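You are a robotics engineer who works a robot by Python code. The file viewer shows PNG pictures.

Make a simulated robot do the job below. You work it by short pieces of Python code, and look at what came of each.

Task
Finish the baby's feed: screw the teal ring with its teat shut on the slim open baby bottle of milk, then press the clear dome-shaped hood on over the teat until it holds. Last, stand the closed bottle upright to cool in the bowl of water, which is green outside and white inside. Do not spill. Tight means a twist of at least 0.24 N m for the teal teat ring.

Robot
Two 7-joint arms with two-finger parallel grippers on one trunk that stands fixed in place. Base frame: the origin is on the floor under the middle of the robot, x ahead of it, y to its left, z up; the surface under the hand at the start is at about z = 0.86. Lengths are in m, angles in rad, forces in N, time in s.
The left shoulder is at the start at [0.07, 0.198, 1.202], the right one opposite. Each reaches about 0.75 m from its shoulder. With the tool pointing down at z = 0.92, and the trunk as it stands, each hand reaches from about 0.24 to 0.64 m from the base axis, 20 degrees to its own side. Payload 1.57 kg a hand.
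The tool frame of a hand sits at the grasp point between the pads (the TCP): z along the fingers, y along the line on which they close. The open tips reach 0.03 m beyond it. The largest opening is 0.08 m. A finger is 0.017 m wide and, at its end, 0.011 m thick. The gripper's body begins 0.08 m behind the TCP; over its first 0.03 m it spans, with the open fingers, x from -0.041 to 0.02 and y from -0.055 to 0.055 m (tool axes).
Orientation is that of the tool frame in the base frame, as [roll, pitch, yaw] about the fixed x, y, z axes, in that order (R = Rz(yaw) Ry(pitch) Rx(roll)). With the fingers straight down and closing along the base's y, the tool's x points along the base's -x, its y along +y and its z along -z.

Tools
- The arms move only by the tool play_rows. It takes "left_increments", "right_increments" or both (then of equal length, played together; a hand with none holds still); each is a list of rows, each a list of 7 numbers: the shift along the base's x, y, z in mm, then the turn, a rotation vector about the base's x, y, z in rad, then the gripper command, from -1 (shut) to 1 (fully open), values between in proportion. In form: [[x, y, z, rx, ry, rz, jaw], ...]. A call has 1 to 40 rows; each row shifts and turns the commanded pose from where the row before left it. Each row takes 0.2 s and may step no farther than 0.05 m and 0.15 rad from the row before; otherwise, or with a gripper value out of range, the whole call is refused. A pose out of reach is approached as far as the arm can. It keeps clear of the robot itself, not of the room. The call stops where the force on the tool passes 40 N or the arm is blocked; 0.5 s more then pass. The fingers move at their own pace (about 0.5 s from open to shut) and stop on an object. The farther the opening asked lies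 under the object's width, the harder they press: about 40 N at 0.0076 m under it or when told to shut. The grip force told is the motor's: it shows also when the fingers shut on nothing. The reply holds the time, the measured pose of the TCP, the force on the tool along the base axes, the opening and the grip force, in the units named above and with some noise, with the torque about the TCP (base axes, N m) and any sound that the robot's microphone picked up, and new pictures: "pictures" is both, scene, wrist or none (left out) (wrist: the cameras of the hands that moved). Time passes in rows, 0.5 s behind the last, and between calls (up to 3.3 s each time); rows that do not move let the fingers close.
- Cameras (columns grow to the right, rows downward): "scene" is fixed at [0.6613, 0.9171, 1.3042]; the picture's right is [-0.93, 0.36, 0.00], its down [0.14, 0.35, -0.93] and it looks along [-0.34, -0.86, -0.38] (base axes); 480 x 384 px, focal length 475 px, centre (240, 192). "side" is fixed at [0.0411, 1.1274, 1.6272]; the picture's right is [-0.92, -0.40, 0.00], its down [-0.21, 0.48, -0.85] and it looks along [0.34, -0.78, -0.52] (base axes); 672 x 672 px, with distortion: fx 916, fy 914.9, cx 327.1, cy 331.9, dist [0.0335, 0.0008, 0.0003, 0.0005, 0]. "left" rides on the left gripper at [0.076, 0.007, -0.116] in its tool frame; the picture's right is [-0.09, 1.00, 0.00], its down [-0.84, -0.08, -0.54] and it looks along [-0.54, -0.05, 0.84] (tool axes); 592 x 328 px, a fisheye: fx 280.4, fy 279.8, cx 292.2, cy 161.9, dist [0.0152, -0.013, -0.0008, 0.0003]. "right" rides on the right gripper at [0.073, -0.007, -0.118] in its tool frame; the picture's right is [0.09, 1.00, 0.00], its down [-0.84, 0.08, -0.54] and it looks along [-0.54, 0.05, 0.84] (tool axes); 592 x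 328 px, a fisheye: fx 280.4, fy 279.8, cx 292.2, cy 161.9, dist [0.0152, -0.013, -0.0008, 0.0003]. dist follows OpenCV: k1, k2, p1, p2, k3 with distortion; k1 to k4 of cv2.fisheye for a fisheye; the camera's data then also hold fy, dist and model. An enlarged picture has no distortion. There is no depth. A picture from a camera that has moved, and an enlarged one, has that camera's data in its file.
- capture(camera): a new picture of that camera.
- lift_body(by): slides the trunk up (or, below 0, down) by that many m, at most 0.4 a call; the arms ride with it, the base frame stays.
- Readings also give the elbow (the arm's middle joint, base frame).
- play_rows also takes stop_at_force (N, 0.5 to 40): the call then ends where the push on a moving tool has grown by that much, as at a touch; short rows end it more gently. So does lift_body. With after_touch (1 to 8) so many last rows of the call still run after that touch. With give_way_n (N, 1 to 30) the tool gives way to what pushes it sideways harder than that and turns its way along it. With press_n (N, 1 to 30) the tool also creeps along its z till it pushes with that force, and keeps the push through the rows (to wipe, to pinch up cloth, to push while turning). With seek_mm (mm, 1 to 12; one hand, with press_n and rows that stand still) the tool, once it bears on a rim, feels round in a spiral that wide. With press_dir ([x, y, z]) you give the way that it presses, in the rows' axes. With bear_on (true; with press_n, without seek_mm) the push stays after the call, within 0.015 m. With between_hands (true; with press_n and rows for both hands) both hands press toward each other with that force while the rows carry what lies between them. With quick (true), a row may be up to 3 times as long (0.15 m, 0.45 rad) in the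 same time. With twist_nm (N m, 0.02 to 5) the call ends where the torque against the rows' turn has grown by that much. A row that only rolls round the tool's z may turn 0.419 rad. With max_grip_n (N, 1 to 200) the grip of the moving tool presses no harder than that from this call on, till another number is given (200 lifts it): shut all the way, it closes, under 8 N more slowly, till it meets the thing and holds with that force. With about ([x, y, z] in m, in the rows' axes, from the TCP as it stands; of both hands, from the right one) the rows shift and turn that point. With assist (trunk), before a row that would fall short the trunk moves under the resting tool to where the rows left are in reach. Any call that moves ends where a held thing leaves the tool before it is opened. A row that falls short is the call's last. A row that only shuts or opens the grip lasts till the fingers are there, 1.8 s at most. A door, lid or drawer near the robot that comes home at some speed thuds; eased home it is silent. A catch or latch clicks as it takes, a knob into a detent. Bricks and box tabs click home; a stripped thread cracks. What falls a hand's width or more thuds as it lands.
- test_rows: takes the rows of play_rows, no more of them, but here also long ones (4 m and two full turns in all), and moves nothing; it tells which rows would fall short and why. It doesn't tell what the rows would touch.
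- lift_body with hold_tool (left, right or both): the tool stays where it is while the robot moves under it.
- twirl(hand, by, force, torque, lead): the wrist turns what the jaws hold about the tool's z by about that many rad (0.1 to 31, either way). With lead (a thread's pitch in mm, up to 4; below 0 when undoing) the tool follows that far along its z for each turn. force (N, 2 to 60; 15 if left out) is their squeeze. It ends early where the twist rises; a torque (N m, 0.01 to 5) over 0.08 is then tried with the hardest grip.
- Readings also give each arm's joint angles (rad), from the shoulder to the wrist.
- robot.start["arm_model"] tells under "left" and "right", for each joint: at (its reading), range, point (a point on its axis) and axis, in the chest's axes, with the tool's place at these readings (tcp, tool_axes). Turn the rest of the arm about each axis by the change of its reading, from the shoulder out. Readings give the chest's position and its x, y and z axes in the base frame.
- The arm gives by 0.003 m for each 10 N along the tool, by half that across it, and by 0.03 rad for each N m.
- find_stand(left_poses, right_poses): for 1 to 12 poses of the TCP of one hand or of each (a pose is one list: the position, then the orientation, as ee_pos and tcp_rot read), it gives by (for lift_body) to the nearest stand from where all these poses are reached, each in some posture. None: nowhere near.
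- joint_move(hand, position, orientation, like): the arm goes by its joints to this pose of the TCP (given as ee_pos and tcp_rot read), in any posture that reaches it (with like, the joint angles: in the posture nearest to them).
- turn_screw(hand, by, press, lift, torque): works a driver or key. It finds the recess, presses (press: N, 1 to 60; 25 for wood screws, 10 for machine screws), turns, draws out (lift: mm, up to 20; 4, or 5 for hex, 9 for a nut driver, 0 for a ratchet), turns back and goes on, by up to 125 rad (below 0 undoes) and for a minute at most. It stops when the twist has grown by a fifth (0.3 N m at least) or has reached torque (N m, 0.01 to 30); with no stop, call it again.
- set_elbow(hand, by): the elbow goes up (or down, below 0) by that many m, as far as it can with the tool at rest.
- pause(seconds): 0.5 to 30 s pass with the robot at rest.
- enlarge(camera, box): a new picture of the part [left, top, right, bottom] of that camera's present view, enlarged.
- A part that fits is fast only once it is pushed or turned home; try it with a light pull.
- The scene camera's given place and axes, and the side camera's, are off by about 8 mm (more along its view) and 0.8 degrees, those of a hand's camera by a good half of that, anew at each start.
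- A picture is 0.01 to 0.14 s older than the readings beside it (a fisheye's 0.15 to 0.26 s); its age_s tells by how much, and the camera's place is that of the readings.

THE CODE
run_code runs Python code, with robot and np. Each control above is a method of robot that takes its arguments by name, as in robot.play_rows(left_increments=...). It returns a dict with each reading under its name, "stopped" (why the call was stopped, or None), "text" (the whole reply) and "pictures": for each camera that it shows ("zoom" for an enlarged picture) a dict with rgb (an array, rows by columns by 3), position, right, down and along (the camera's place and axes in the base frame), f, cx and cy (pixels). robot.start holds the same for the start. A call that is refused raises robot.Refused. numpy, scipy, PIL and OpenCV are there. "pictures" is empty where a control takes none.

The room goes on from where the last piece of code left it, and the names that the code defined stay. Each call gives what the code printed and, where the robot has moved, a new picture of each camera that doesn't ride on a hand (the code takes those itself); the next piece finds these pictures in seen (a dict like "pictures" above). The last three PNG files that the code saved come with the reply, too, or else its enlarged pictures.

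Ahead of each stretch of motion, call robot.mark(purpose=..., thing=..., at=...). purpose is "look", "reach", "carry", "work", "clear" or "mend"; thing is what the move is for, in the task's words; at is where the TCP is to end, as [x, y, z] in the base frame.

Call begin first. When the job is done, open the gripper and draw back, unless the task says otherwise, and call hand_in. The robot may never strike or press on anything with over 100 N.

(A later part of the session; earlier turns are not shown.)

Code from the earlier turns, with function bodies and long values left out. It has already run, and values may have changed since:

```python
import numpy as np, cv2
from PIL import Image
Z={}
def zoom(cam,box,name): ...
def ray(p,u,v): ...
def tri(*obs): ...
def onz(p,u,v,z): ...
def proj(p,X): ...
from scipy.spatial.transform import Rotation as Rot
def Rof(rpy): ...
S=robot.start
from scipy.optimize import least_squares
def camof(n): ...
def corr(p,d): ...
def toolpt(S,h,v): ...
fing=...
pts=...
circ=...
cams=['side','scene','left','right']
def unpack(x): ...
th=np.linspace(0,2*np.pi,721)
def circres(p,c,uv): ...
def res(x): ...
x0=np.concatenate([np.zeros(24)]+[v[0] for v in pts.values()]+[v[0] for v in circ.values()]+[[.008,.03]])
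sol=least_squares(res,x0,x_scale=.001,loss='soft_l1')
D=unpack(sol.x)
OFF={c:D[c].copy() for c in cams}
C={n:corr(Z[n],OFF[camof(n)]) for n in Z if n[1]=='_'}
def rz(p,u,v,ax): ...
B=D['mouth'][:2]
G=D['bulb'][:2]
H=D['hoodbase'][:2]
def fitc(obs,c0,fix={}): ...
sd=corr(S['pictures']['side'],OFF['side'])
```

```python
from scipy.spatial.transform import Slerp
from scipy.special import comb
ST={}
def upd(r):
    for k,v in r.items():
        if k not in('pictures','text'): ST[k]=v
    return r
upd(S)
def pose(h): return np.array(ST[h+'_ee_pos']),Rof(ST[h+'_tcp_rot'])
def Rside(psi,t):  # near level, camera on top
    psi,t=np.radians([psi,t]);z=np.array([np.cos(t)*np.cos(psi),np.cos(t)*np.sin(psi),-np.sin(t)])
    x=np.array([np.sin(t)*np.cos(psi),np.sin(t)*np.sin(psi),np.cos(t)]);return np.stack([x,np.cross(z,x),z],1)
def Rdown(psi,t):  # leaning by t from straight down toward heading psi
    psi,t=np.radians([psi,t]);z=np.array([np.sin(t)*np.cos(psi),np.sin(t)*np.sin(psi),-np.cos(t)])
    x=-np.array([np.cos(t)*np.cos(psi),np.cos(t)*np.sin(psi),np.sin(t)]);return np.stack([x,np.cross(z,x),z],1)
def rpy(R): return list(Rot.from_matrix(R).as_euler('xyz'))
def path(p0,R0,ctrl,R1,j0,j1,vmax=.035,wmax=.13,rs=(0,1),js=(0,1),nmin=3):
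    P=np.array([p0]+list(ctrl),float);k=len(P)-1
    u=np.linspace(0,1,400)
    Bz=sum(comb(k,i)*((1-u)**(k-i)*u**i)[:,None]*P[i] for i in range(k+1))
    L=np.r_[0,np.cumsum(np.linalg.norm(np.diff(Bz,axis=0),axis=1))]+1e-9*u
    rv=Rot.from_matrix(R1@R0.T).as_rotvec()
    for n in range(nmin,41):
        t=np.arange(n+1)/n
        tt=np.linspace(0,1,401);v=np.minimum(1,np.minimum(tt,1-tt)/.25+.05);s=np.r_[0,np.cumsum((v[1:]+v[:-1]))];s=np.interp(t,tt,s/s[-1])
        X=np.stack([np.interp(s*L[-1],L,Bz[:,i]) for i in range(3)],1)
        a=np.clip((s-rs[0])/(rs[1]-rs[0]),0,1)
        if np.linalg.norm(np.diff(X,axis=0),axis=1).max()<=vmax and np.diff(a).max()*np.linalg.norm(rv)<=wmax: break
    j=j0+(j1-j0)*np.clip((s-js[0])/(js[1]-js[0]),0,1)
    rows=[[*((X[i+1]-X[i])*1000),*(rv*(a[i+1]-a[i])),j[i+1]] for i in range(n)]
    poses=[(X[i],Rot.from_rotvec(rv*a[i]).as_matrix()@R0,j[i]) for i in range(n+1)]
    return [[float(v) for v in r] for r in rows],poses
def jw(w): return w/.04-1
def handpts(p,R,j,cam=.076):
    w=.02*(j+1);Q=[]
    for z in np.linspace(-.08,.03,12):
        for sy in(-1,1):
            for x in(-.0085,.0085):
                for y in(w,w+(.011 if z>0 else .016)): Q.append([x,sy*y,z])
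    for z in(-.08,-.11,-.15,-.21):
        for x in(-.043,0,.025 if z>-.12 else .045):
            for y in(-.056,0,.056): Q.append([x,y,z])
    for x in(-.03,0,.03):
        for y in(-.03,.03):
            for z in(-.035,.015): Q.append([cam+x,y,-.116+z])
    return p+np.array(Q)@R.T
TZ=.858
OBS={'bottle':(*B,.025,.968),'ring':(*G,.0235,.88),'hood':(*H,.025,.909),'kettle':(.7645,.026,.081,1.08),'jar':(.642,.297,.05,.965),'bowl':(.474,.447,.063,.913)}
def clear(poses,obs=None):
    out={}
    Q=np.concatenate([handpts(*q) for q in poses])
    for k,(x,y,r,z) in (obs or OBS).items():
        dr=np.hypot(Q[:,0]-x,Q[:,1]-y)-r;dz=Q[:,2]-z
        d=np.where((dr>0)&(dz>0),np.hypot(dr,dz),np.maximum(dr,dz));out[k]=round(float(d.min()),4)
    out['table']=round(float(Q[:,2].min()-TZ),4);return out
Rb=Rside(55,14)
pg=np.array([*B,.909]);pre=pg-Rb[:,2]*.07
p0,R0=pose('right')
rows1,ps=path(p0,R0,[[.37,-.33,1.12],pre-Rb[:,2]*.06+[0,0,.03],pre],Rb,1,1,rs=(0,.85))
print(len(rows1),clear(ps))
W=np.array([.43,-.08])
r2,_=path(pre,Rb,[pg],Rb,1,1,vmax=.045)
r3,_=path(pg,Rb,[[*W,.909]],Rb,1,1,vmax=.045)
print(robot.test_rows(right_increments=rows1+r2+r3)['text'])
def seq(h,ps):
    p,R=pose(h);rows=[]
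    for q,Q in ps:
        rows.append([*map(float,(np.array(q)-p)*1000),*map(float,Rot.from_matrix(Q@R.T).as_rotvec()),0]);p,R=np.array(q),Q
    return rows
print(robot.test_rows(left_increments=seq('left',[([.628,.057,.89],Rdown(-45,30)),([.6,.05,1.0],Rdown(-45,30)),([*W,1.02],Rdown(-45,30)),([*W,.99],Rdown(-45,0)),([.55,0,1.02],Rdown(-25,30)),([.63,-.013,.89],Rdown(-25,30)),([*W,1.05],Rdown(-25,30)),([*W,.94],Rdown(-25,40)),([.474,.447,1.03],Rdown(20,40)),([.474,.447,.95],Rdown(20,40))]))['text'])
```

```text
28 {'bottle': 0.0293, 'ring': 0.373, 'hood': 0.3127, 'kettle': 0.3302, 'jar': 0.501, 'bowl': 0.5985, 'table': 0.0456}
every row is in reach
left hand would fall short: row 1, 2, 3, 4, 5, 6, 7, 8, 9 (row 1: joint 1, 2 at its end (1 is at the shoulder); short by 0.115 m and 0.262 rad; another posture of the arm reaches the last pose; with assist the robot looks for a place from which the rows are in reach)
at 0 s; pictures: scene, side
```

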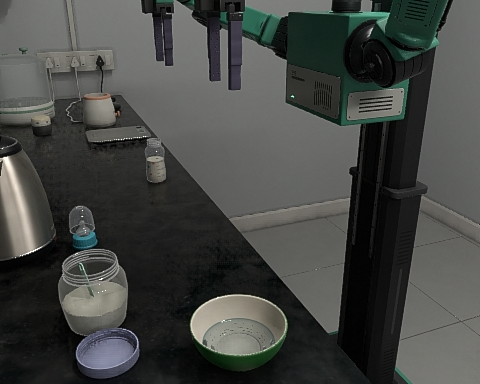

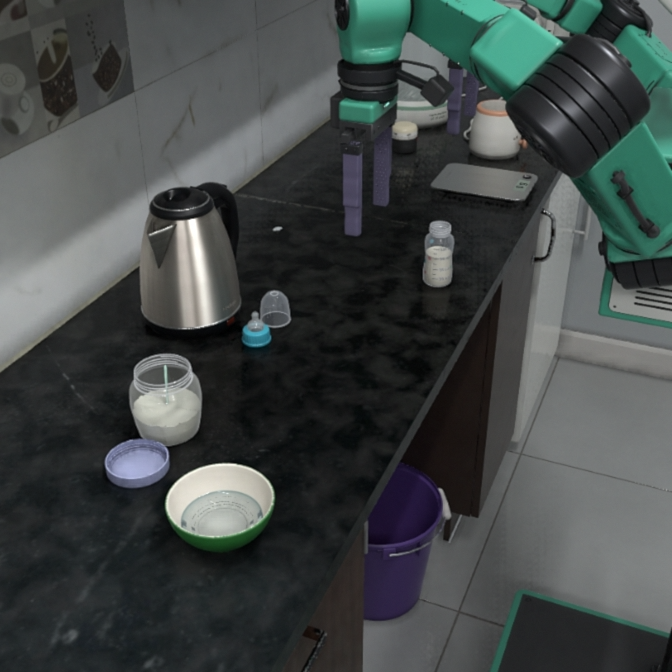

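```python
AM=S['arm_model']
def fk(h,q,full=False):
    m=AM[h];Rc=np.array(ST['chest axes']).T;pc=np.array(ST['chest position'])
    R=np.eye(3);t=np.zeros(3);P=[]
    for i in range(7):
        a=np.array(m['axis'][i]);a/=np.linalg.norm(a);p=np.array(m['point'][i])
        P.append(pc+Rc@(R@p+t))
        Ri=Rot.from_rotvec(a*(q[i]-m['at'][i])).as_matrix()
        t=t+R@(p-Ri@p);R=R@Ri
    p=pc+Rc@(R@np.array(m['tcp'])+t);Rt=Rc@R@np.array(m['tool_axes']).T
    return (p,Rt,np.array(P)) if full else (p,Rt)
def ik(h,p,R,q0,w=.002):
    rg=np.array(AM[h]['range']);q0=np.clip(q0,rg[:,0]+.03,rg[:,1]-.03)
    def f(q):
        a,A=fk(h,q);return np.r_[a-p,.2*Rot.from_matrix(A@R.T).as_rotvec(),w*(q-q0)]
    s=least_squares(f,q0,bounds=(rg[:,0]+.02,rg[:,1]-.02));return s.x,np.linalg.norm(s.fun[:6])
qL=np.array(ST['left_joint angles'])
print(fk('left',qL)[0],ST['left_ee_pos'])
Rr=Rdown(-45,30)
rng=np.random.default_rng(0);rg=np.array(AM['left']['range'])
sols=[]
for i in range(40):
    q,e=ik('left',np.array([.628,.057,.89]),Rr,rng.uniform(rg[:,0],rg[:,1]),w=.0003)
    if e<.002: sols.append(q)
for q in sorted(sols,key=lambda q:np.abs(q-qL).sum())[:25]: print(q.round(2),fk('left',q,1)[2][3].round(3))
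```

```text
[0.3932 0.1934 1.2006] [0.3963, 0.1931, 1.1986]
[ 0.91  0.23 -0.87  1.14  0.86 -1.17 -0.18] [0.276 0.235 1.064]
[ 0.89  0.21 -0.82  1.13  0.83 -1.19 -0.2 ] [0.275 0.23  1.06 ]
[ 0.79 -0.06 -0.37  1.05  0.44 -1.33 -0.43] [0.264 0.174 1.044]
[ 0.79 -0.06 -0.36  1.05  0.43 -1.33 -0.43] [0.264 0.173 1.044]
[ 1.26  0.41 -1.54  1.19  1.33 -0.86  0.02] [0.298 0.273 1.13 ]
[ 0.78 -0.16 -0.21  1.01  0.3  -1.35 -0.51] [0.262 0.153 1.046]
[ 1.4   0.41 -1.76  1.2   1.49 -0.75  0.05] [0.305 0.272 1.155]
[ 1.65  0.24 -2.55  0.86 -0.32  0.54  2.33] [0.317 0.243 1.197]
[ 1.65  0.24 -2.55  0.86 -0.32  0.54  2.33] [0.317 0.243 1.197]
[ 0.81 -0.06  0.05  0.86 -2.84  1.3   2.32] [0.269 0.186 1.05 ]
[ 0.81 -0.06  0.05  0.86 -2.84  1.3   2.32] [0.269 0.186 1.05 ]
[ 0.81 -0.05  0.04  0.86 -2.83  1.3   2.33] [0.269 0.187 1.05 ]
at 0 s; pictures: none, as the robot has not moved
```

```python
qA=np.array([1.4,.41,-1.76,1.2,1.49,-.75,.05])
for tgt,Rt,q0 in [([.58,.10,.99],Rdown(-45,30),qA),([.55,.13,1.08],Rdown(-45,30),[1.9,.7,-2.0,1.5,1.6,-1.0,.0]),([.50,.16,1.10],Rdown(-30,20),[2.0,.9,-2.0,1.5,1.6,-1.4,.0])]:
    q,e=ik('left',np.array(tgt),Rt,np.array(q0));print('target',tgt,q.round(2),e)
    ps=[]
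    for s in np.linspace(0,1,11):
        p,R,P=fk('left',qL+s*(q-qL),1);ps.append((p,R,1));print(p.round(3),R[:,2].round(2),P[3].round(2),P[5].round(2))
    print(clear(ps))
```

```text
target [0.58, 0.1, 0.99] [ 1.6   0.76 -1.71  1.7   1.48 -0.93  0.18] 2.487615834182223e-05
[0.393 0.193 1.201] [ 0. -0. -1.] [0.15 0.36 1.38] [0.39 0.19 1.41]
[0.414 0.269 1.208] [ 0.13 -0.09 -0.99] [0.11 0.39 1.36] [0.39 0.29 1.42]
[0.424 0.334 1.195] [ 0.25 -0.18 -0.95] [0.09 0.41 1.33] [0.37 0.37 1.4 ]
[0.433 0.376 1.163] [ 0.33 -0.26 -0.91] [0.07 0.43 1.29] [0.36 0.43 1.35]
[0.448 0.39  1.12 ] [ 0.37 -0.34 -0.86] [0.08 0.45 1.25] [0.37 0.46 1.3 ]
[0.472 0.374 1.074] [ 0.39 -0.41 -0.83] [0.1  0.45 1.21] [0.39 0.46 1.25]
[0.501 0.331 1.037] [ 0.38 -0.47 -0.8 ] [0.13 0.44 1.18] [0.42 0.43 1.2 ]
[0.529 0.271 1.011] [ 0.35 -0.5  -0.79] [0.16 0.43 1.16] [0.46 0.38 1.18]
[0.552 0.206 0.996] [ 0.32 -0.5  -0.81] [0.2  0.41 1.16] [0.48 0.31 1.17]
[0.567 0.145 0.99 ] [ 0.32 -0.45 -0.84] [0.24 0.38 1.18] [0.5  0.24 1.17]
[0.58 0.1  0.99] [ 0.35 -0.35 -0.87] [0.27 0.35 1.2 ] [0.51 0.17 1.17]
{'bottle': 0.2915, 'ring': 0.0961, 'hood': 0.0954, 'kettle': 0.0817, 'jar': 0.0313, 'bowl': 0.0764, 'table': 0.0901}
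target [0.55, 0.13, 1.08] [ 2.    0.9  -1.9   1.85  1.76 -1.    0.14] 1.4692521980228827e-05
[0.393 0.193 1.201] [ 0. -0. -1.] [0.15 0.36 1.38] [0.39 0.19 1.41]
[0.406 0.266 1.213] [ 0.13 -0.09 -0.99] [0.11 0.39 1.36] [0.38 0.29 1.42]
[0.41  0.325 1.206] [ 0.24 -0.19 -0.95] [0.08 0.41 1.33] [0.36 0.36 1.41]
[0.416 0.36  1.183] [ 0.33 -0.29 -0.9 ] [0.06 0.43 1.29] [0.35 0.42 1.37]
[0.431 0.366 1.152] [ 0.38 -0.39 -0.84] [0.06 0.44 1.26] [0.35 0.45 1.33]
[0.455 0.345 1.121] [ 0.39 -0.48 -0.79] [0.08 0.45 1.22] [0.37 0.45 1.29]
[0.482 0.301 1.099] [ 0.37 -0.55 -0.75] [0.11 0.45 1.2 ] [0.4  0.42 1.26]
[0.507 0.246 1.087] [ 0.34 -0.58 -0.74] [0.15 0.44 1.19] [0.44 0.37 1.24]
[0.524 0.191 1.081] [ 0.31 -0.56 -0.77] [0.19 0.42 1.2 ] [0.46 0.31 1.24]
[0.537 0.149 1.079] [ 0.31 -0.49 -0.82] [0.22 0.4  1.23] [0.47 0.25 1.25]
[0.55 0.13 1.08] [ 0.35 -0.35 -0.87] [0.23 0.38 1.27] [0.48 0.2  1.26]
{'bottle': 0.3221, 'ring': 0.1934, 'hood': 0.1898, 'kettle': 0.1236, 'jar': 0.096, 'bowl': 0.1445, 'table': 0.1745}
target [0.5, 0.16, 1.1] [ 2.1   0.97 -1.86  2.01  1.73 -1.27  0.5 ] 2.6305849710545367e-05
[0.393 0.193 1.201] [ 0. -0. -1.] [0.15 0.36 1.38] [0.39 0.19 1.41]
[0.399 0.267 1.213] [ 0.11 -0.06 -0.99] [0.1  0.38 1.37] [0.38 0.28 1.42]
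[0.396 0.324 1.208] [ 0.2  -0.13 -0.97] [0.07 0.41 1.34] [0.35 0.35 1.41]
[0.396 0.357 1.186] [ 0.27 -0.23 -0.94] [0.06 0.43 1.3 ] [0.34 0.4  1.38]
[0.405 0.362 1.157] [ 0.3  -0.32 -0.9 ] [0.06 0.44 1.26] [0.34 0.43 1.35]
[0.423 0.342 1.129] [ 0.31 -0.41 -0.86] [0.07 0.45 1.23] [0.36 0.43 1.31]
[0.445 0.303 1.11 ] [ 0.28 -0.47 -0.84] [0.1  0.45 1.21] [0.39 0.4  1.29]
[0.465 0.254 1.101] [ 0.25 -0.48 -0.84] [0.14 0.44 1.2 ] [0.41 0.35 1.28]
[0.479 0.207 1.097] [ 0.23 -0.43 -0.87] [0.17 0.43 1.21] [0.43 0.3  1.28]
[0.49  0.173 1.097] [ 0.24 -0.33 -0.91] [0.2  0.41 1.24] [0.44 0.24 1.29]
[0.5  0.16 1.1 ] [ 0.3  -0.17 -0.94] [0.21 0.39 1.28] [0.44 0.2  1.3 ]
{'bottle': 0.3448, 'ring': 0.235, 'hood': 0.2344, 'kettle': 0.1978, 'jar': 0.132, 'bowl': 0.1557, 'table': 0.1908}
at 0 s; pictures: none, as the robot has not moved
```

```python
q=np.array([2.,.9,-1.9,1.85,1.76,-1.,.14])
for p,R in [([.628,.057,.89],Rdown(-45,30)),([.6,.05,1.0],Rdown(-45,30)),([*W,1.02],Rdown(-45,30)),([*W,.97],Rdown(-45,30)),([*W,.99],Rdown(-45,0)),([.55,0,1.02],Rdown(-25,30)),([.63,-.013,.89],Rdown(-25,30)),([*W,1.05],Rdown(-25,30)),([*W,.94],Rdown(-25,40)),([.474,.447,1.03],Rdown(20,40)),([.474,.447,.95],Rdown(20,40))]:
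    q,e=ik('left',np.array(p),R,q);print(np.round(p,3),q.round(2),round(e,4),fk('left',q,1)[2][3].round(2))
def show(r):
    upd(r);print(r['text'])
robot.mark(purpose='reach',thing='open baby bottle',at=[float(v) for v in pre])
r=robot.play_rows(right_increments=rows1);show(r)
def cap(c,name,save=True):
    r=robot.capture(camera=c);p=r['pictures'][c];Z[name]=p
    if save: Image.fromarray(p['rgb']).resize((1184,656),Image.LANCZOS).save(name+'.png')
    return p
p=cap('right','r_1')
print(proj(corr(p,OFF['right']),[[*B,.967],[*B,.858]]))
```

```text
[0.628 0.057 0.89 ] [ 1.52  0.37 -1.96  1.2   1.65 -0.65  0.05] 0.0 [0.31 0.27 1.18]
[0.6  0.05 1.  ] [ 1.78  0.53 -1.93  1.54  1.65 -0.82  0.22] 0.0 [0.29 0.3  1.24]
[ 0.43 -0.08  1.02] [ 1.82  0.45 -1.86  2.14  1.19 -0.99  1.07] 0.0001 [0.3  0.28 1.25]
[ 0.43 -0.08  0.97] [ 1.71  0.42 -1.95  2.11  1.01 -0.94  1.13] 0.0 [0.31 0.28 1.22]
[ 0.43 -0.08  0.99] [ 1.68  0.1  -1.68  1.59  1.68 -1.47  0.69] 0.0001 [0.32 0.2  1.23]
[0.55 0.   1.02] [ 1.62  0.52 -1.7   1.81  1.16 -1.14  0.98] 0.0 [0.3  0.3  1.21]
[ 0.63  -0.013  0.89 ] [ 1.37  0.18 -1.8   1.12  1.14 -0.82  0.74] 0.0 [0.31 0.22 1.15]
[ 0.43 -0.08  1.05] [ 1.67  0.36 -1.64  2.12  1.12 -1.38  1.39] 0.0 [0.31 0.26 1.22]
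[ 0.43 -0.08  0.94] [ 1.41  0.38 -1.94  2.1   0.48 -1.23  1.6 ] 0.0 [0.31 0.27 1.15]
[0.474 0.447 1.03 ] [ 1.58  1.74 -1.73  2.16  0.92 -0.99  0.98] 0.0001 [0.05 0.45 1.2 ]
[0.474 0.447 0.95 ] [ 1.46  1.68 -1.91  2.06  0.66 -0.77  1.19] 0.0 [0.07 0.45 1.19]
t: 6.6
left_ee_pos: [0.3952, 0.1932, 1.2002]
left_tcp_rot: [3.14, -0.001, -3.139]
left_ft_force: [0.1, 0.0, -0.7]
left_moment: [0.01, -0.01, 0.01]
left_gripper_width: 0.0801
left_gripper_force: 0.0
left_joint angles: [-0.318, 2.382, 0.841, 1.929, 2.409, -1.592, 0.845]
left_elbow: [0.1498, 0.3543, 1.3861]
right_ee_pos: [0.3928, -0.2967, 0.9272]
right_tcp_rot: [3.134, -1.325, 0.972]
right_ft_force: [-0.3, 0.2, 0.1]
right_moment: [0.0, 0.01, 0.02]
right_gripper_width: 0.0799
right_gripper_force: 0.0
right_joint angles: [1.403, 1.66, -2.365, 1.761, 0.342, 0.906, -2.611]
right_elbow: [0.067, -0.4484, 1.1854]
right joints allow a turn about the tool's z of: [5.585, -0.349]
trunk travel left (down, up): [-0.775, 0.165]
chest position: [0.0025, -0.0008, 1.2032]
chest axes: [[1.0, 0.0, -0.0016], [0.0, 1.0, 0.0007], [0.0016, -0.0007, 1.0]]
[[298.7697  28.2567]
 [285.3503 157.1779]]
at 7 s; pictures: scene, side, r_1.png
```

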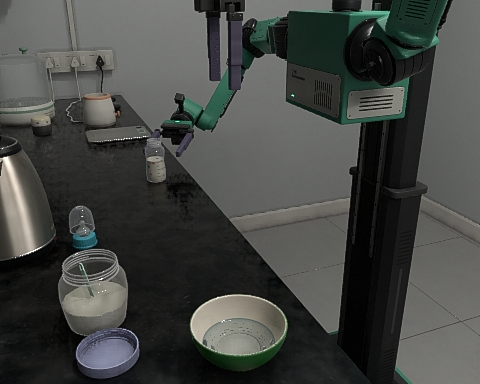

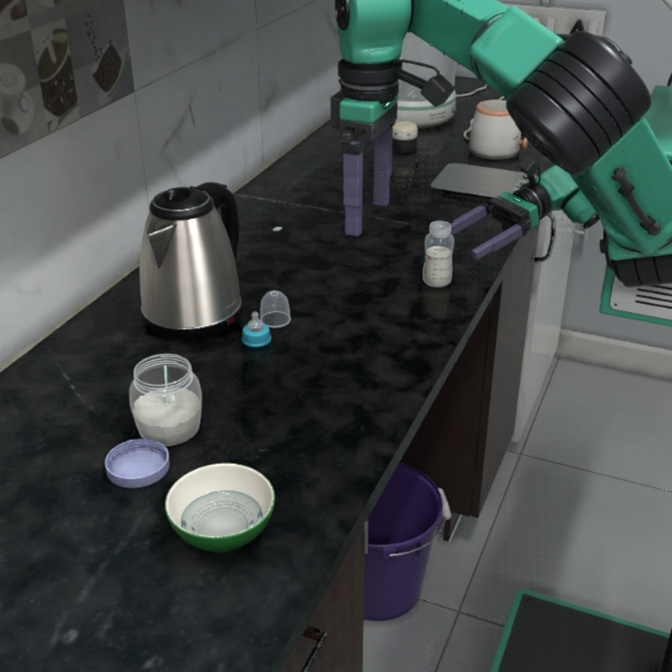

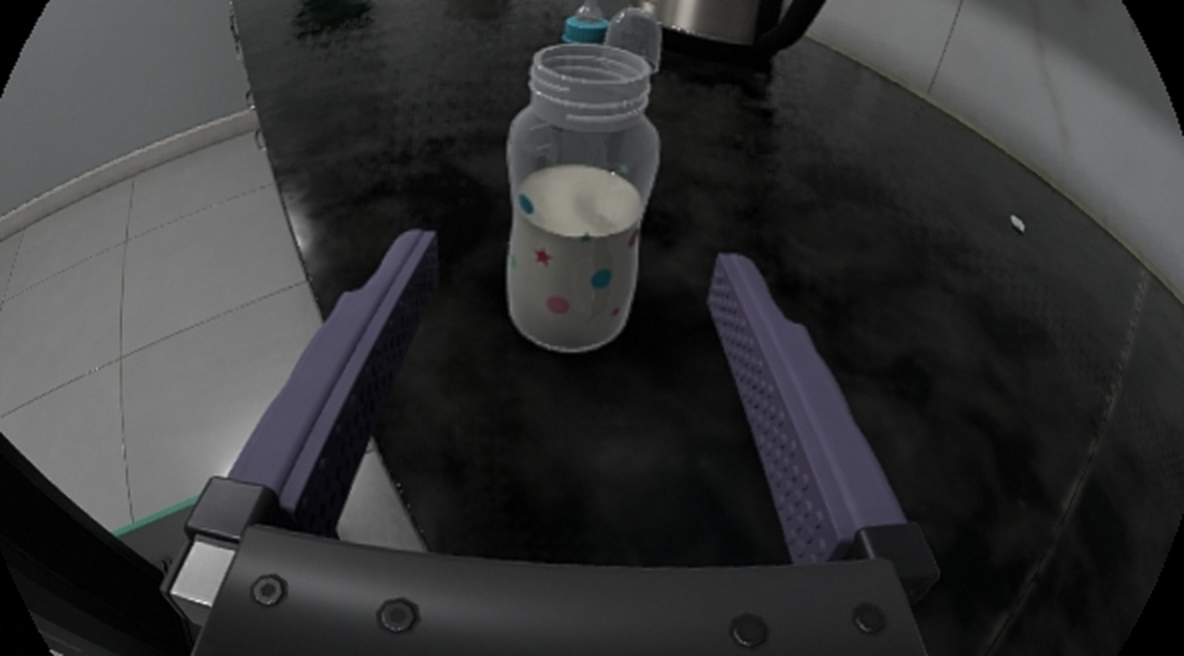

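```python
from PIL import ImageDraw
def ring_pts(c,n=90):
    t=np.linspace(0,2*np.pi,n);return np.stack([c[0]+c[3]*np.cos(t),c[1]+c[3]*np.sin(t),c[2]+0*t],1)
def cz(n): return corr(Z[n],OFF[camof(n)])
def overlay(n,cs,sc=2,out=None):
    p=cz(n);im=Image.fromarray(p['rgb']);im=im.resize((im.width*sc,im.height*sc),Image.LANCZOS);d=ImageDraw.Draw(im)
    for c in cs:
        for u,v in proj(p,ring_pts(c,48)): d.ellipse([(u+.5)*sc-1.2,(v+.5)*sc-1.2,(u+.5)*sc+1.2,(v+.5)*sc+1.2],fill=(255,0,0))
    im.save((out or n)+'.png')
def zq(cam,box,name):
    p=robot.enlarge(camera=cam,box=[int(b) for b in box])['pictures']['zoom'];Z[name]=p
    Image.fromarray(p['rgb']).save(name+'.png');return p
zq('right',[200,0,390,190],'r_b1')
overlay('r_b1',[(*B,.967,.0173),(*B,.937,.0244),(*B,.860,.0243),(*G,.859,.0233)],out='ov')
```

```text
at 7 s; pictures: r_b1.png, ov.png
```

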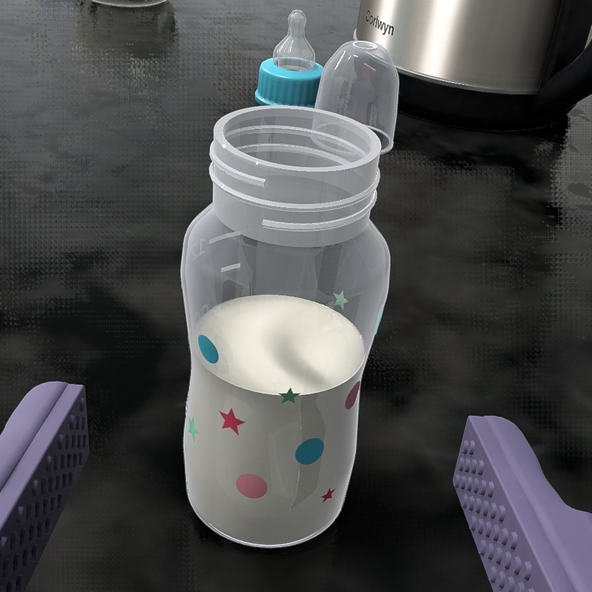

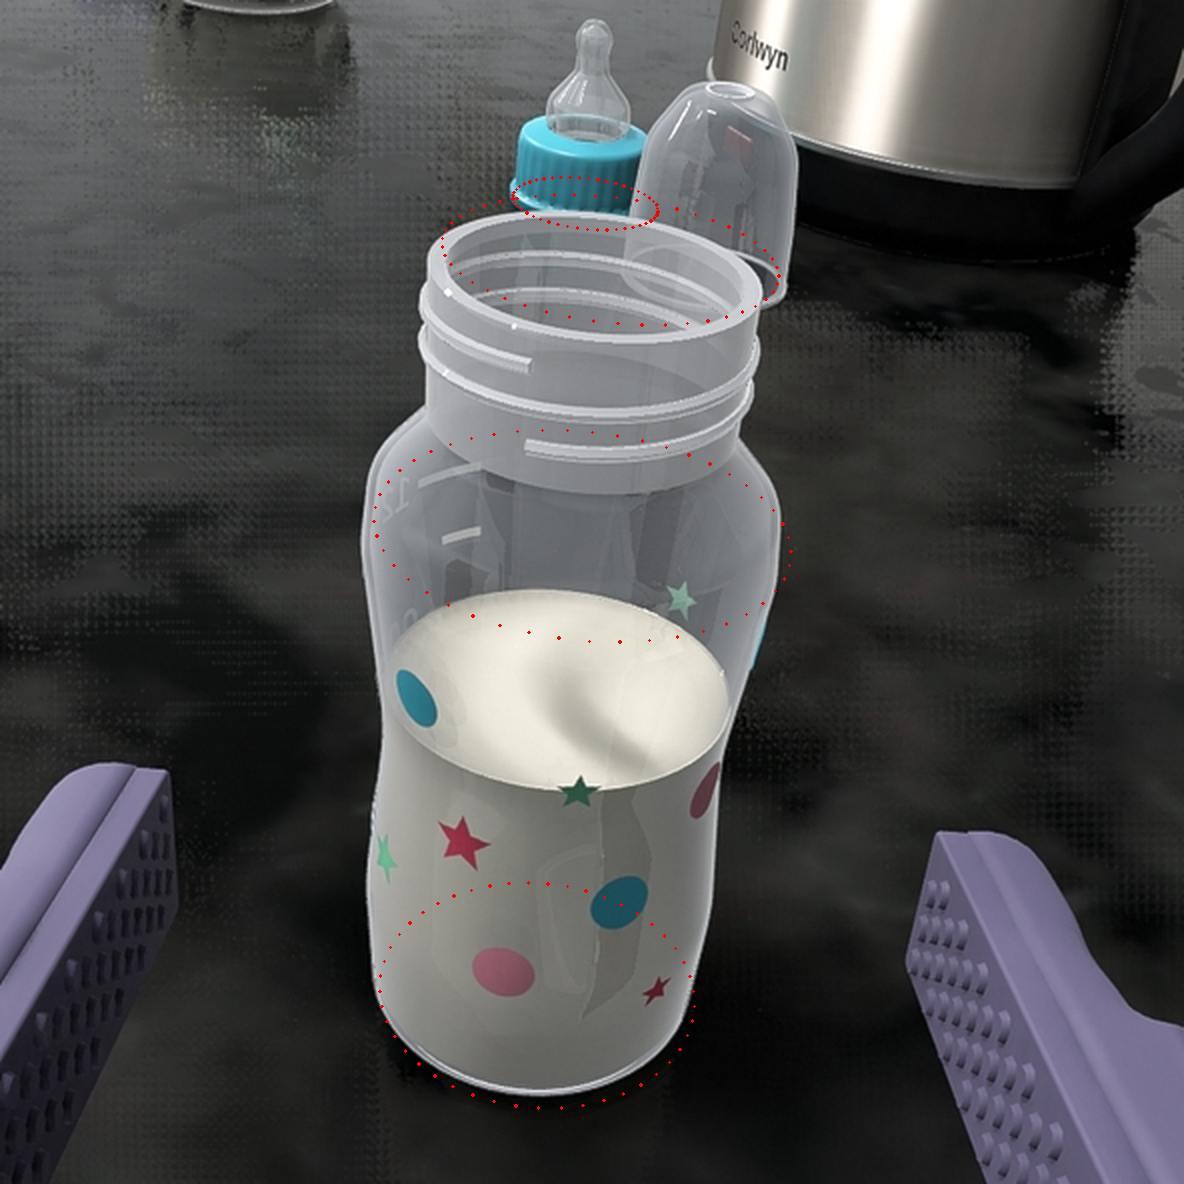

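```python
h2=lambda L:[(u/2-.25,v/2-.25) for u,v in L]
circ['mouth'][1].append(('r_b1',h2([(428,262),(762,296),(570,212),(620,342)])))
pts['bulb'][1].append(('r_b1',296.8,18.8));pts['hoodtop'][1].append(('r_b1',364.8,45.2));pts['crumb'][1].append(('r_1',508.7,111.3))
circ['hoodbase'][1][2]=('l_ring',[(206,275)])
def refit():
    global D,sol,OFF
    x=np.concatenate([OFF[c] for c in cams]+[D.get(k,v[0]) for k,v in pts.items()]+[D.get(k,v[0]) for k,v in circ.items()]+[[D['hw'],D['tz']]])
    sol=least_squares(res,x,x_scale=.001,loss='soft_l1');D=unpack(sol.x);OFF={c:D[c].copy() for c in cams}
    for k,v in D.items(): print(k,v)
    print('max res',np.sort(np.abs(sol.fun))[-6:])
refit()
B=D['mouth'][:2].copy()
for q in [(545,1096),(440,1064),(650,1064)]:
    print([round(np.linalg.norm(onz(cz('r_b1'),q[0]/2,q[1]/2,z)[:2]-B),4) for z in(.858,.86,.862,.864)])
for l,r_ in [((362,540),(781,540)),((380,720),(728,730)),((367,900),(712,900))]:
    print(rz(cz('r_b1'),l[0]/2,l[1]/2,B),rz(cz('r_b1'),r_[0]/2,r_[1]/2,B))
```

```text
side [ 0.0018  0.0037  0.005  -0.0013 -0.0072  0.0065]
scene [ 0.004   0.0038  0.0077 -0.0003  0.0042  0.007 ]
left [ 0.0024  0.0072  0.0008 -0.0003  0.0002  0.0009]
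right [ 0.0026 -0.0008  0.0027  0.0038 -0.0044  0.0063]
bulb [0.6352 0.0498 0.9035]
switch [0.6867 0.0372 0.8737]
crumb [ 0.7815 -0.3242  0.8609]
hoodtop [ 0.6347 -0.0165  0.9079]
mouth [ 0.4311 -0.2408  0.9661  0.0173]
bowl [0.4741 0.4477 0.9121 0.062 ]
hoodbase [ 0.6349 -0.0169  0.8582  0.0247]
hw 0.008197703013275787
tz 0.030493629322683156
max res [1.0721 1.2525 1.2906 1.5181 1.5416 2.4084]
[np.float64(0.0202), np.float64(0.0219), np.float64(0.0236), np.float64(0.0253)]
[np.float64(0.0199), np.float64(0.0212), np.float64(0.0226), np.float64(0.024)]
[np.float64(0.0223), np.float64(0.0231), np.float64(0.024), np.float64(0.025)]
[0.0247 0.935 ] [0.024  0.9403]
[0.0228 0.9097] [0.0223 0.9133]
[0.0249 0.8787] [0.0247 0.8849]
at 7 s; pictures: none, as the robot has not moved
```

```python
def brief(r,hs=('left','right')):
    upd(r);print('t',r['t'],'stopped:',r['stopped'])
    for h in hs: print(h,r[h+'_ee_pos'],r[h+'_tcp_rot'],'F',r[h+'_ft_force'],'M',r[h+'_moment'],'w',r[h+'_gripper_width'],'g',r[h+'_gripper_force'],'q',r[h+'_joint angles'])
    known=('t:','left_','right_','trunk travel','chest')
    for l in r['text'].split('\n'):
        if not l.startswith(known): print('>',l)
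def mk(p,t,at): robot.mark(purpose=p,thing=t,at=[float(v) for v in at])
pg=np.array([*B,.910])
p0,R0=pose('right')
rows,ps=path(p0,R0,[pg],Rb,1,jw(.066),vmax=.018)
mk('reach','open baby bottle',pg)
r=robot.play_rows(right_increments=rows);brief(r,['right'])
print('err',pose('right')[0]-pg)
r=robot.play_rows(right_increments=[[0,0,0,0,0,0,-1]],max_grip_n=22);brief(r,['right'])
p=cap('right','r_2')
```

```text
t 8.8 stopped: None
right [0.4296, -0.2385, 0.9088] [-3.113, -1.331, 0.925] F [0.2, 0.1, 0.2] M [0.02, -0.01, -0.03] w 0.0661 g 0.0 q [1.34, 1.484, -2.306, 1.843, 0.588, 0.733, -2.777]
> right joints allow a turn about the tool's z of: [5.76, -0.175]
err [-0.0015  0.0023 -0.0012]
t 10.0 stopped: None
right [0.4286, -0.2376, 0.9094] [-3.119, -1.329, 0.931] F [-0.3, 0.6, 0.6] M [-0.05, 0.0, 0.0] w 0.0474 g 19.1 q [1.337, 1.48, -2.304, 1.841, 0.592, 0.735, -2.78]
> right joints allow a turn about the tool's z of: [5.76, -0.175]
at 10 s; pictures: scene, side, r_2.png
```

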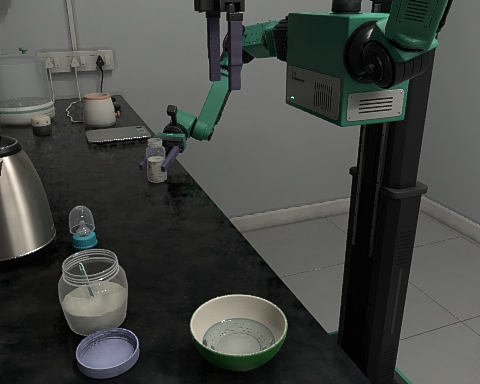

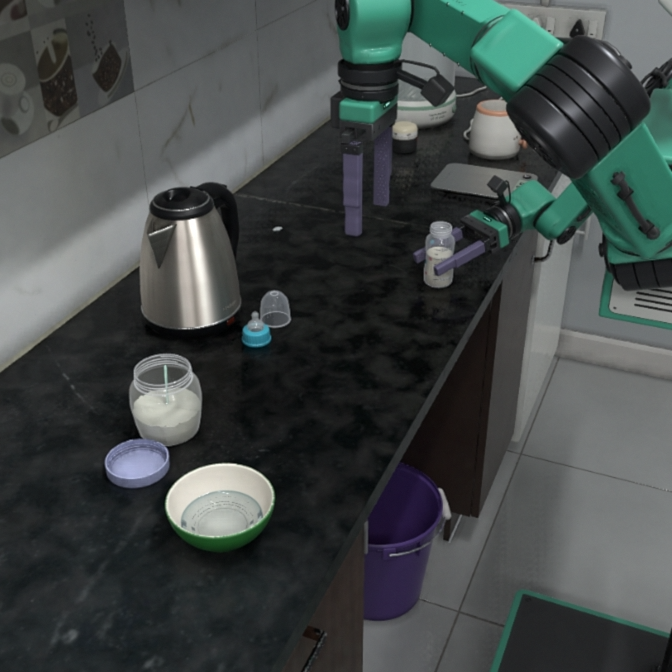

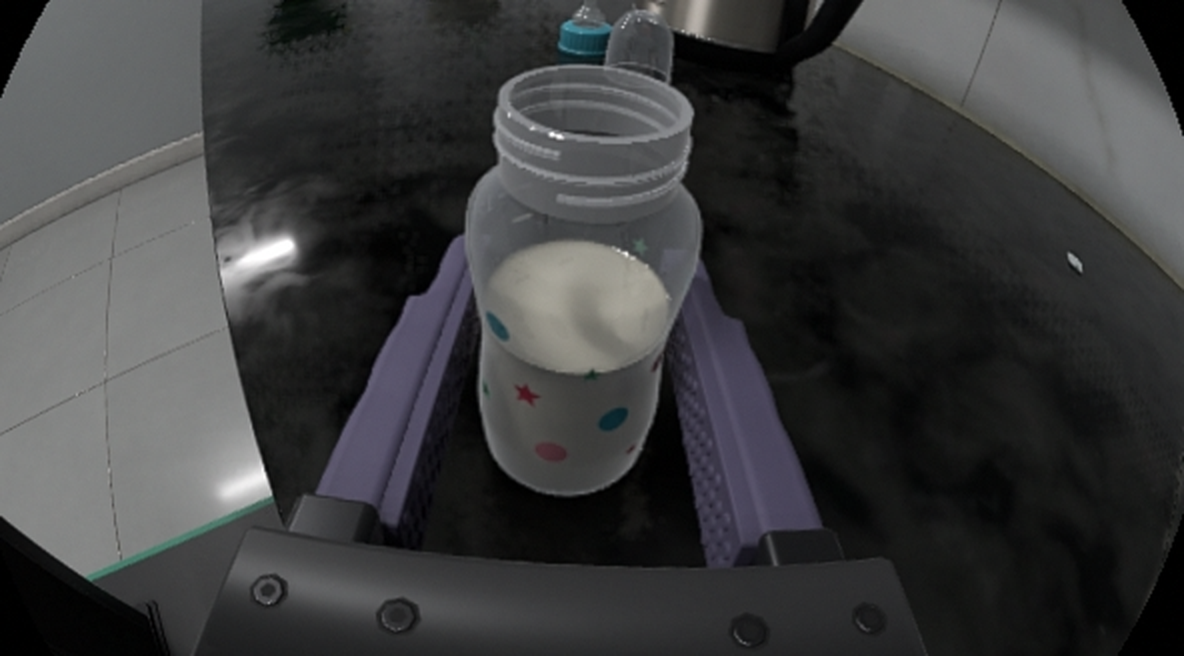

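```python
zq('right',[170,15,410,255],'r_b2')
overlay('r_b2',[(*B,.9661,.0173),(*B,.937,.0244),(*B,.862,.0243)],out='ov')
q=np.array(ST['right_joint angles'])
for psi in(55,65,75):
    qq,e=ik('right',np.array([*W,.91]),Rside(psi,14),q);print(psi,qq.round(2),e,fk('right',qq,1)[2][[3,5]].round(2))
```

```text
55 [ 0.1   1.12 -0.94  2.1   0.55  0.12 -2.98] 0.0002507174619143824 [[ 0.1  -0.41  1.07]
 [ 0.31 -0.25  0.96]]
65 [ 1.06  1.2  -1.94  2.01  0.75  0.4  -2.98] 0.00010218818483647035 [[ 0.16 -0.42  1.13]
 [ 0.34 -0.26  0.96]]
75 [ 1.35  1.09 -2.27  1.83  0.56  0.63 -2.74] 7.596956037314787e-06 [[ 0.2  -0.41  1.15]
 [ 0.38 -0.28  0.96]]
at 10 s; pictures: r_b2.png, ov.png
```

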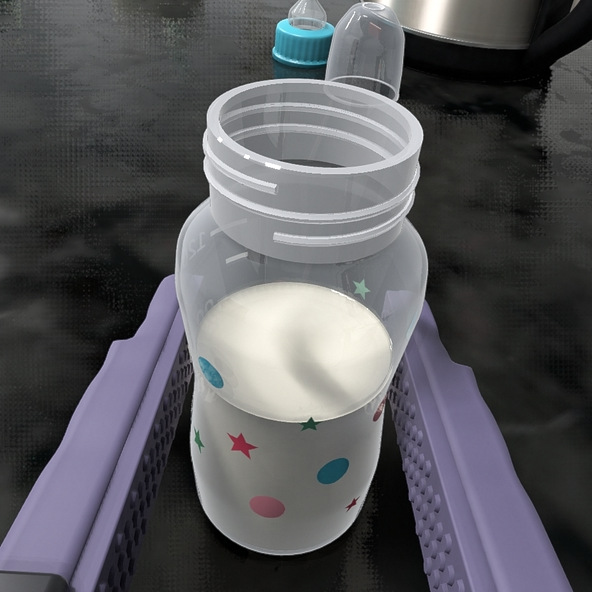

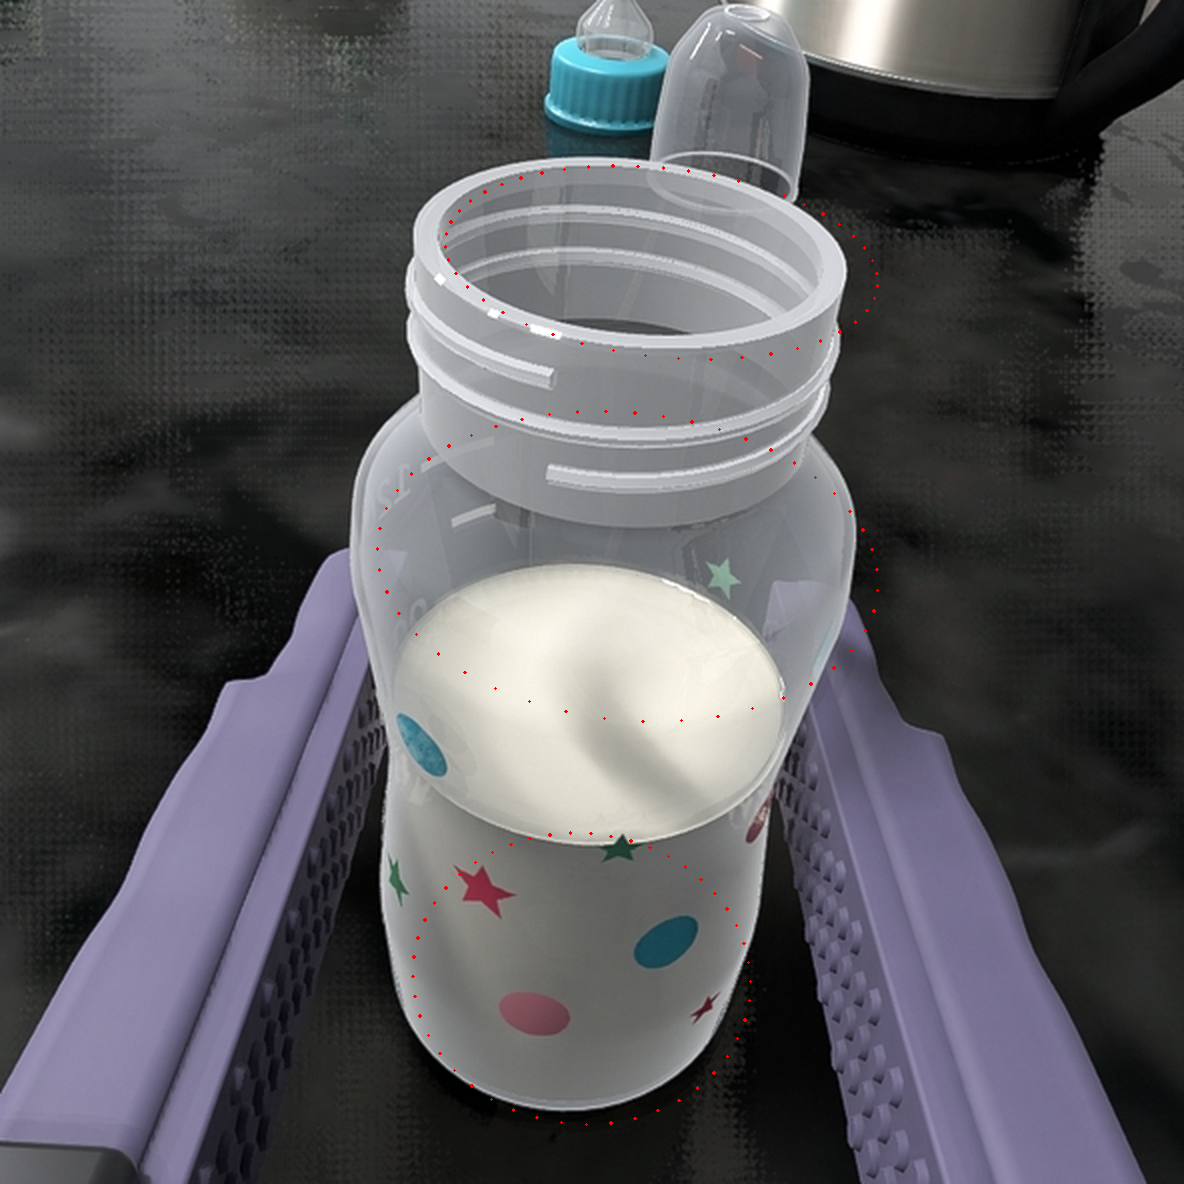

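```python
p0,R0=pose('right');zgrasp=p0[2]
Rw=Rot.from_euler('z',20,degrees=True).as_matrix()@Rb
tgt=np.array([*W,zgrasp+.004])
rows,ps=path(p0,Rb,[p0+[0,0,.035],tgt+[0,0,.03],tgt],Rw,-1,-1,vmax=.018,rs=(.1,.9))
print(len(rows),robot.test_rows(right_increments=rows)['text'])
mk('carry','open baby bottle',[*W,zgrasp])
r=robot.play_rows(right_increments=rows);brief(r,['right'])
r=robot.play_rows(right_increments=[[0,0,-.8,0,0,0,-1]]*10,stop_at_force=2.5);brief(r,['right'])
zq('right',[170,15,410,255],'r_b3')
overlay('r_b3',[(*W,.9661,.0173),(*W,.937,.0244),(*W,.862,.0243)],out='ov')
```

```text
13 every row is in reach
t 12.9 stopped: None
right [0.432, -0.0828, 0.9148] [-3.13, -1.332, 1.294] F [-0.1, -0.4, -2.2] M [-0.03, -0.02, -0.02] w 0.0474 g 19.2 q [1.201, 1.141, -2.075, 1.82, 0.389, 0.614, -2.621]
> right joints allow a turn about the tool's z of: [5.76, -1.222]
t 15.0 stopped: stopped in row 8 (right hand): the force on the tool changed by as much as was asked; the commanded pose now lies on the row's line, as far along as the tool got
right [0.432, -0.0829, 0.9089] [-3.127, -1.331, 1.291] F [0.2, 1.3, -1.0] M [-0.02, 0.01, 0.0] w 0.0474 g 19.6 q [1.187, 1.134, -2.072, 1.81, 0.394, 0.618, -2.63]
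> right joints allow a turn about the tool's z of: [5.934, -1.222]
> stopped in row 8 (right hand): the force on the tool changed by as much as was asked; the commanded pose now lies on the row's line, as far along as the tool got
at 15 s; pictures: scene, side, r_b3.png, ov.png
```

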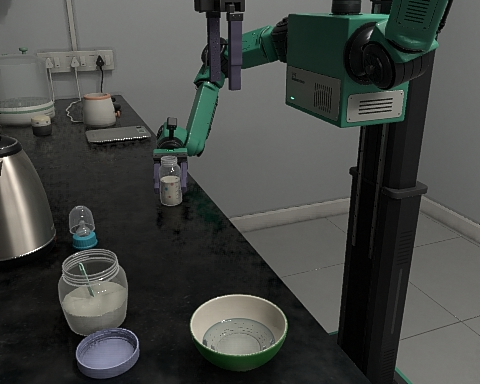

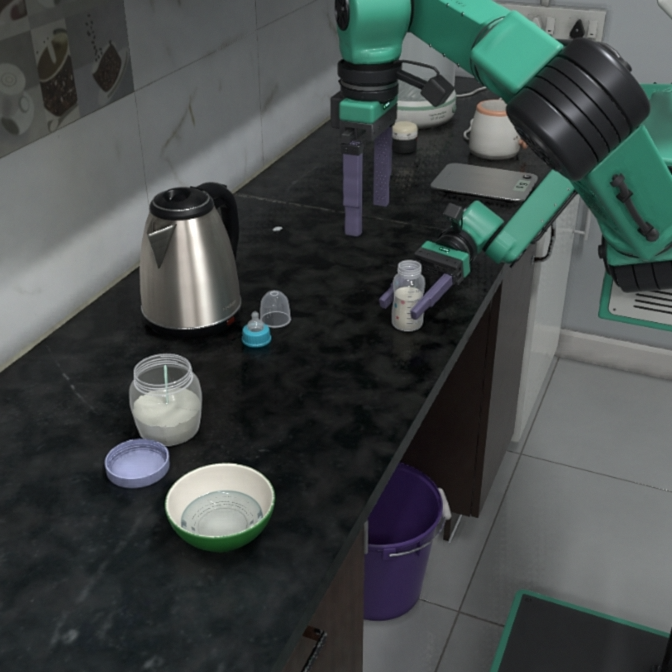

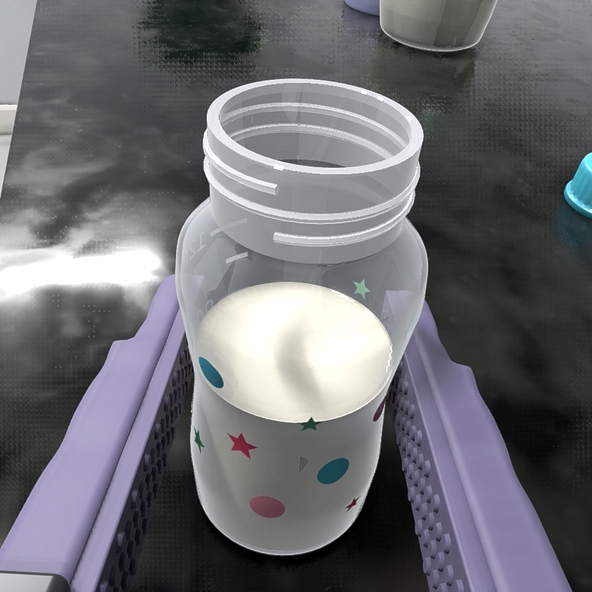

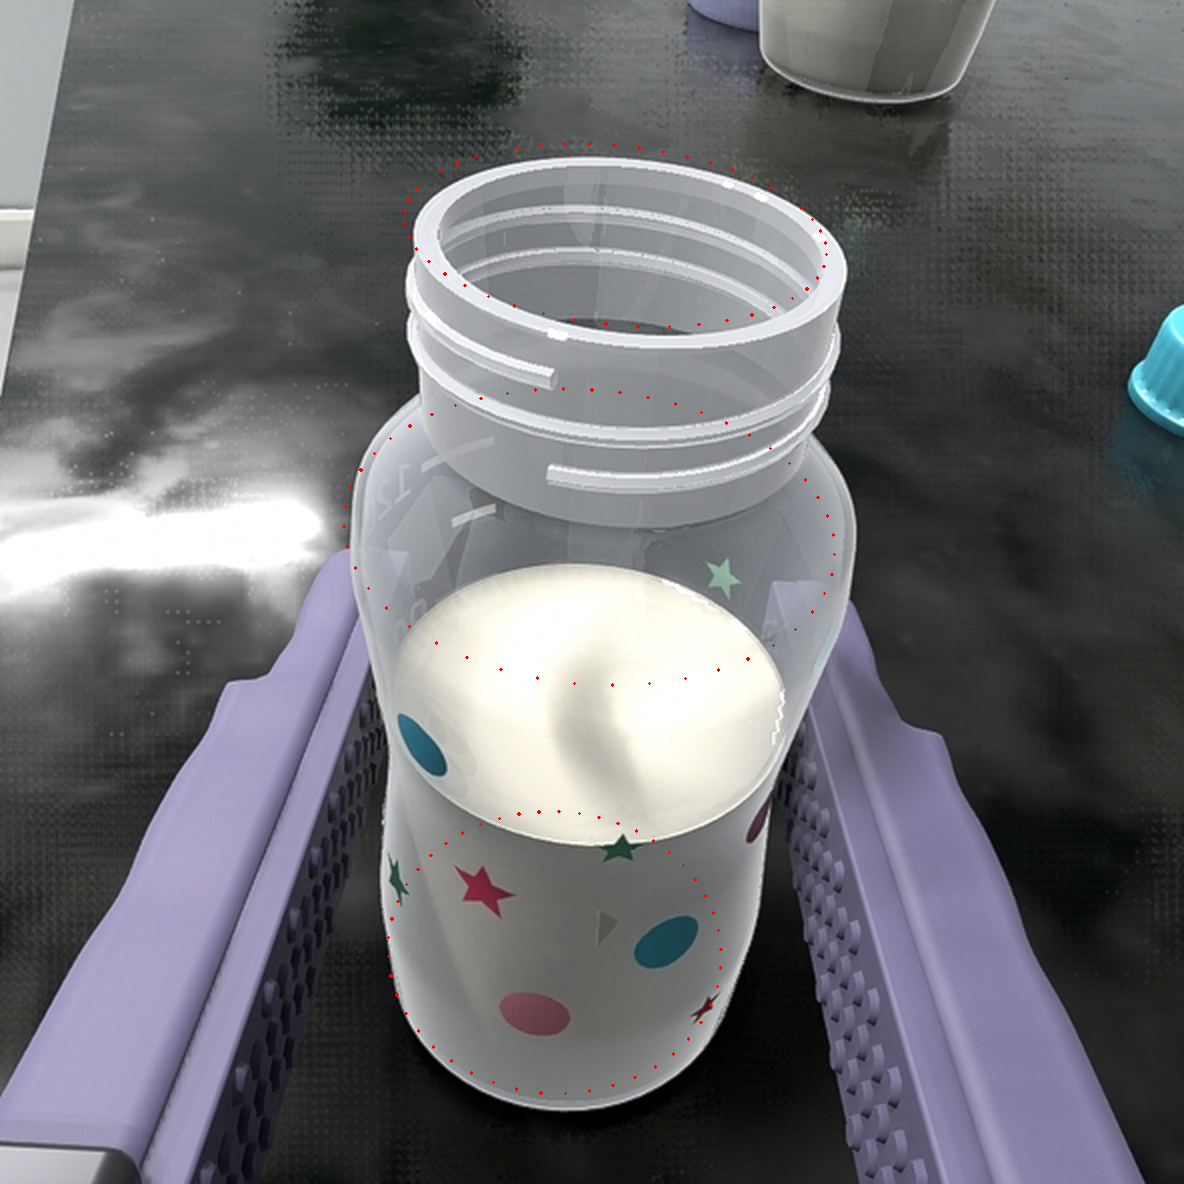

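```python
G=D['bulb'][:2].copy();H=D['hoodbase'][:2].copy()
via=np.array([.56,.125,1.05])
q,e=ik('left',via,Rr,np.array([1.9,.85,-1.9,1.8,1.7,-1.0,.14]));print(q,e)
OBS['bottle']=(.431,-.084,.025,.968)
qL=np.array(ST['left_joint angles'])
print(clear([(*fk('left',qL+s*(q-qL)),1) for s in np.linspace(0,1,21)]))
mk('reach','teal teat ring',via)
r=robot.joint_move(hand='left',position=[float(v) for v in via],orientation=[float(v) for v in rpy(Rr)],like=[float(v) for v in q]);brief(r)
p=cap('left','l_1')
```

```text
[ 1.9075  0.8683 -1.8785  1.818   1.6948 -0.9551  0.148 ] 1.9866120776198242e-06
{'bottle': 0.1767, 'ring': 0.1629, 'hood': 0.1599, 'kettle': 0.1127, 'jar': 0.0687, 'bowl': 0.1232, 'table': 0.1475}
t 19.6 stopped: None
left [0.5603, 0.1251, 1.0495] [-3.138, 0.522, 2.359] F [-0.1, 0.9, -0.2] M [-0.03, -0.03, 0.02] w 0.0801 g 0.0 q [1.88, 0.887, -1.843, 1.838, 1.674, -0.974, 0.161]
right [0.4317, -0.0824, 0.9089] [-3.129, -1.331, 1.291] F [-0.3, 0.0, -0.5] M [0.0, 0.0, 0.0] w 0.0473 g 18.6 q [1.178, 1.133, -2.066, 1.808, 0.396, 0.616, -2.635]
at 20 s; pictures: scene, side, l_1.png
```

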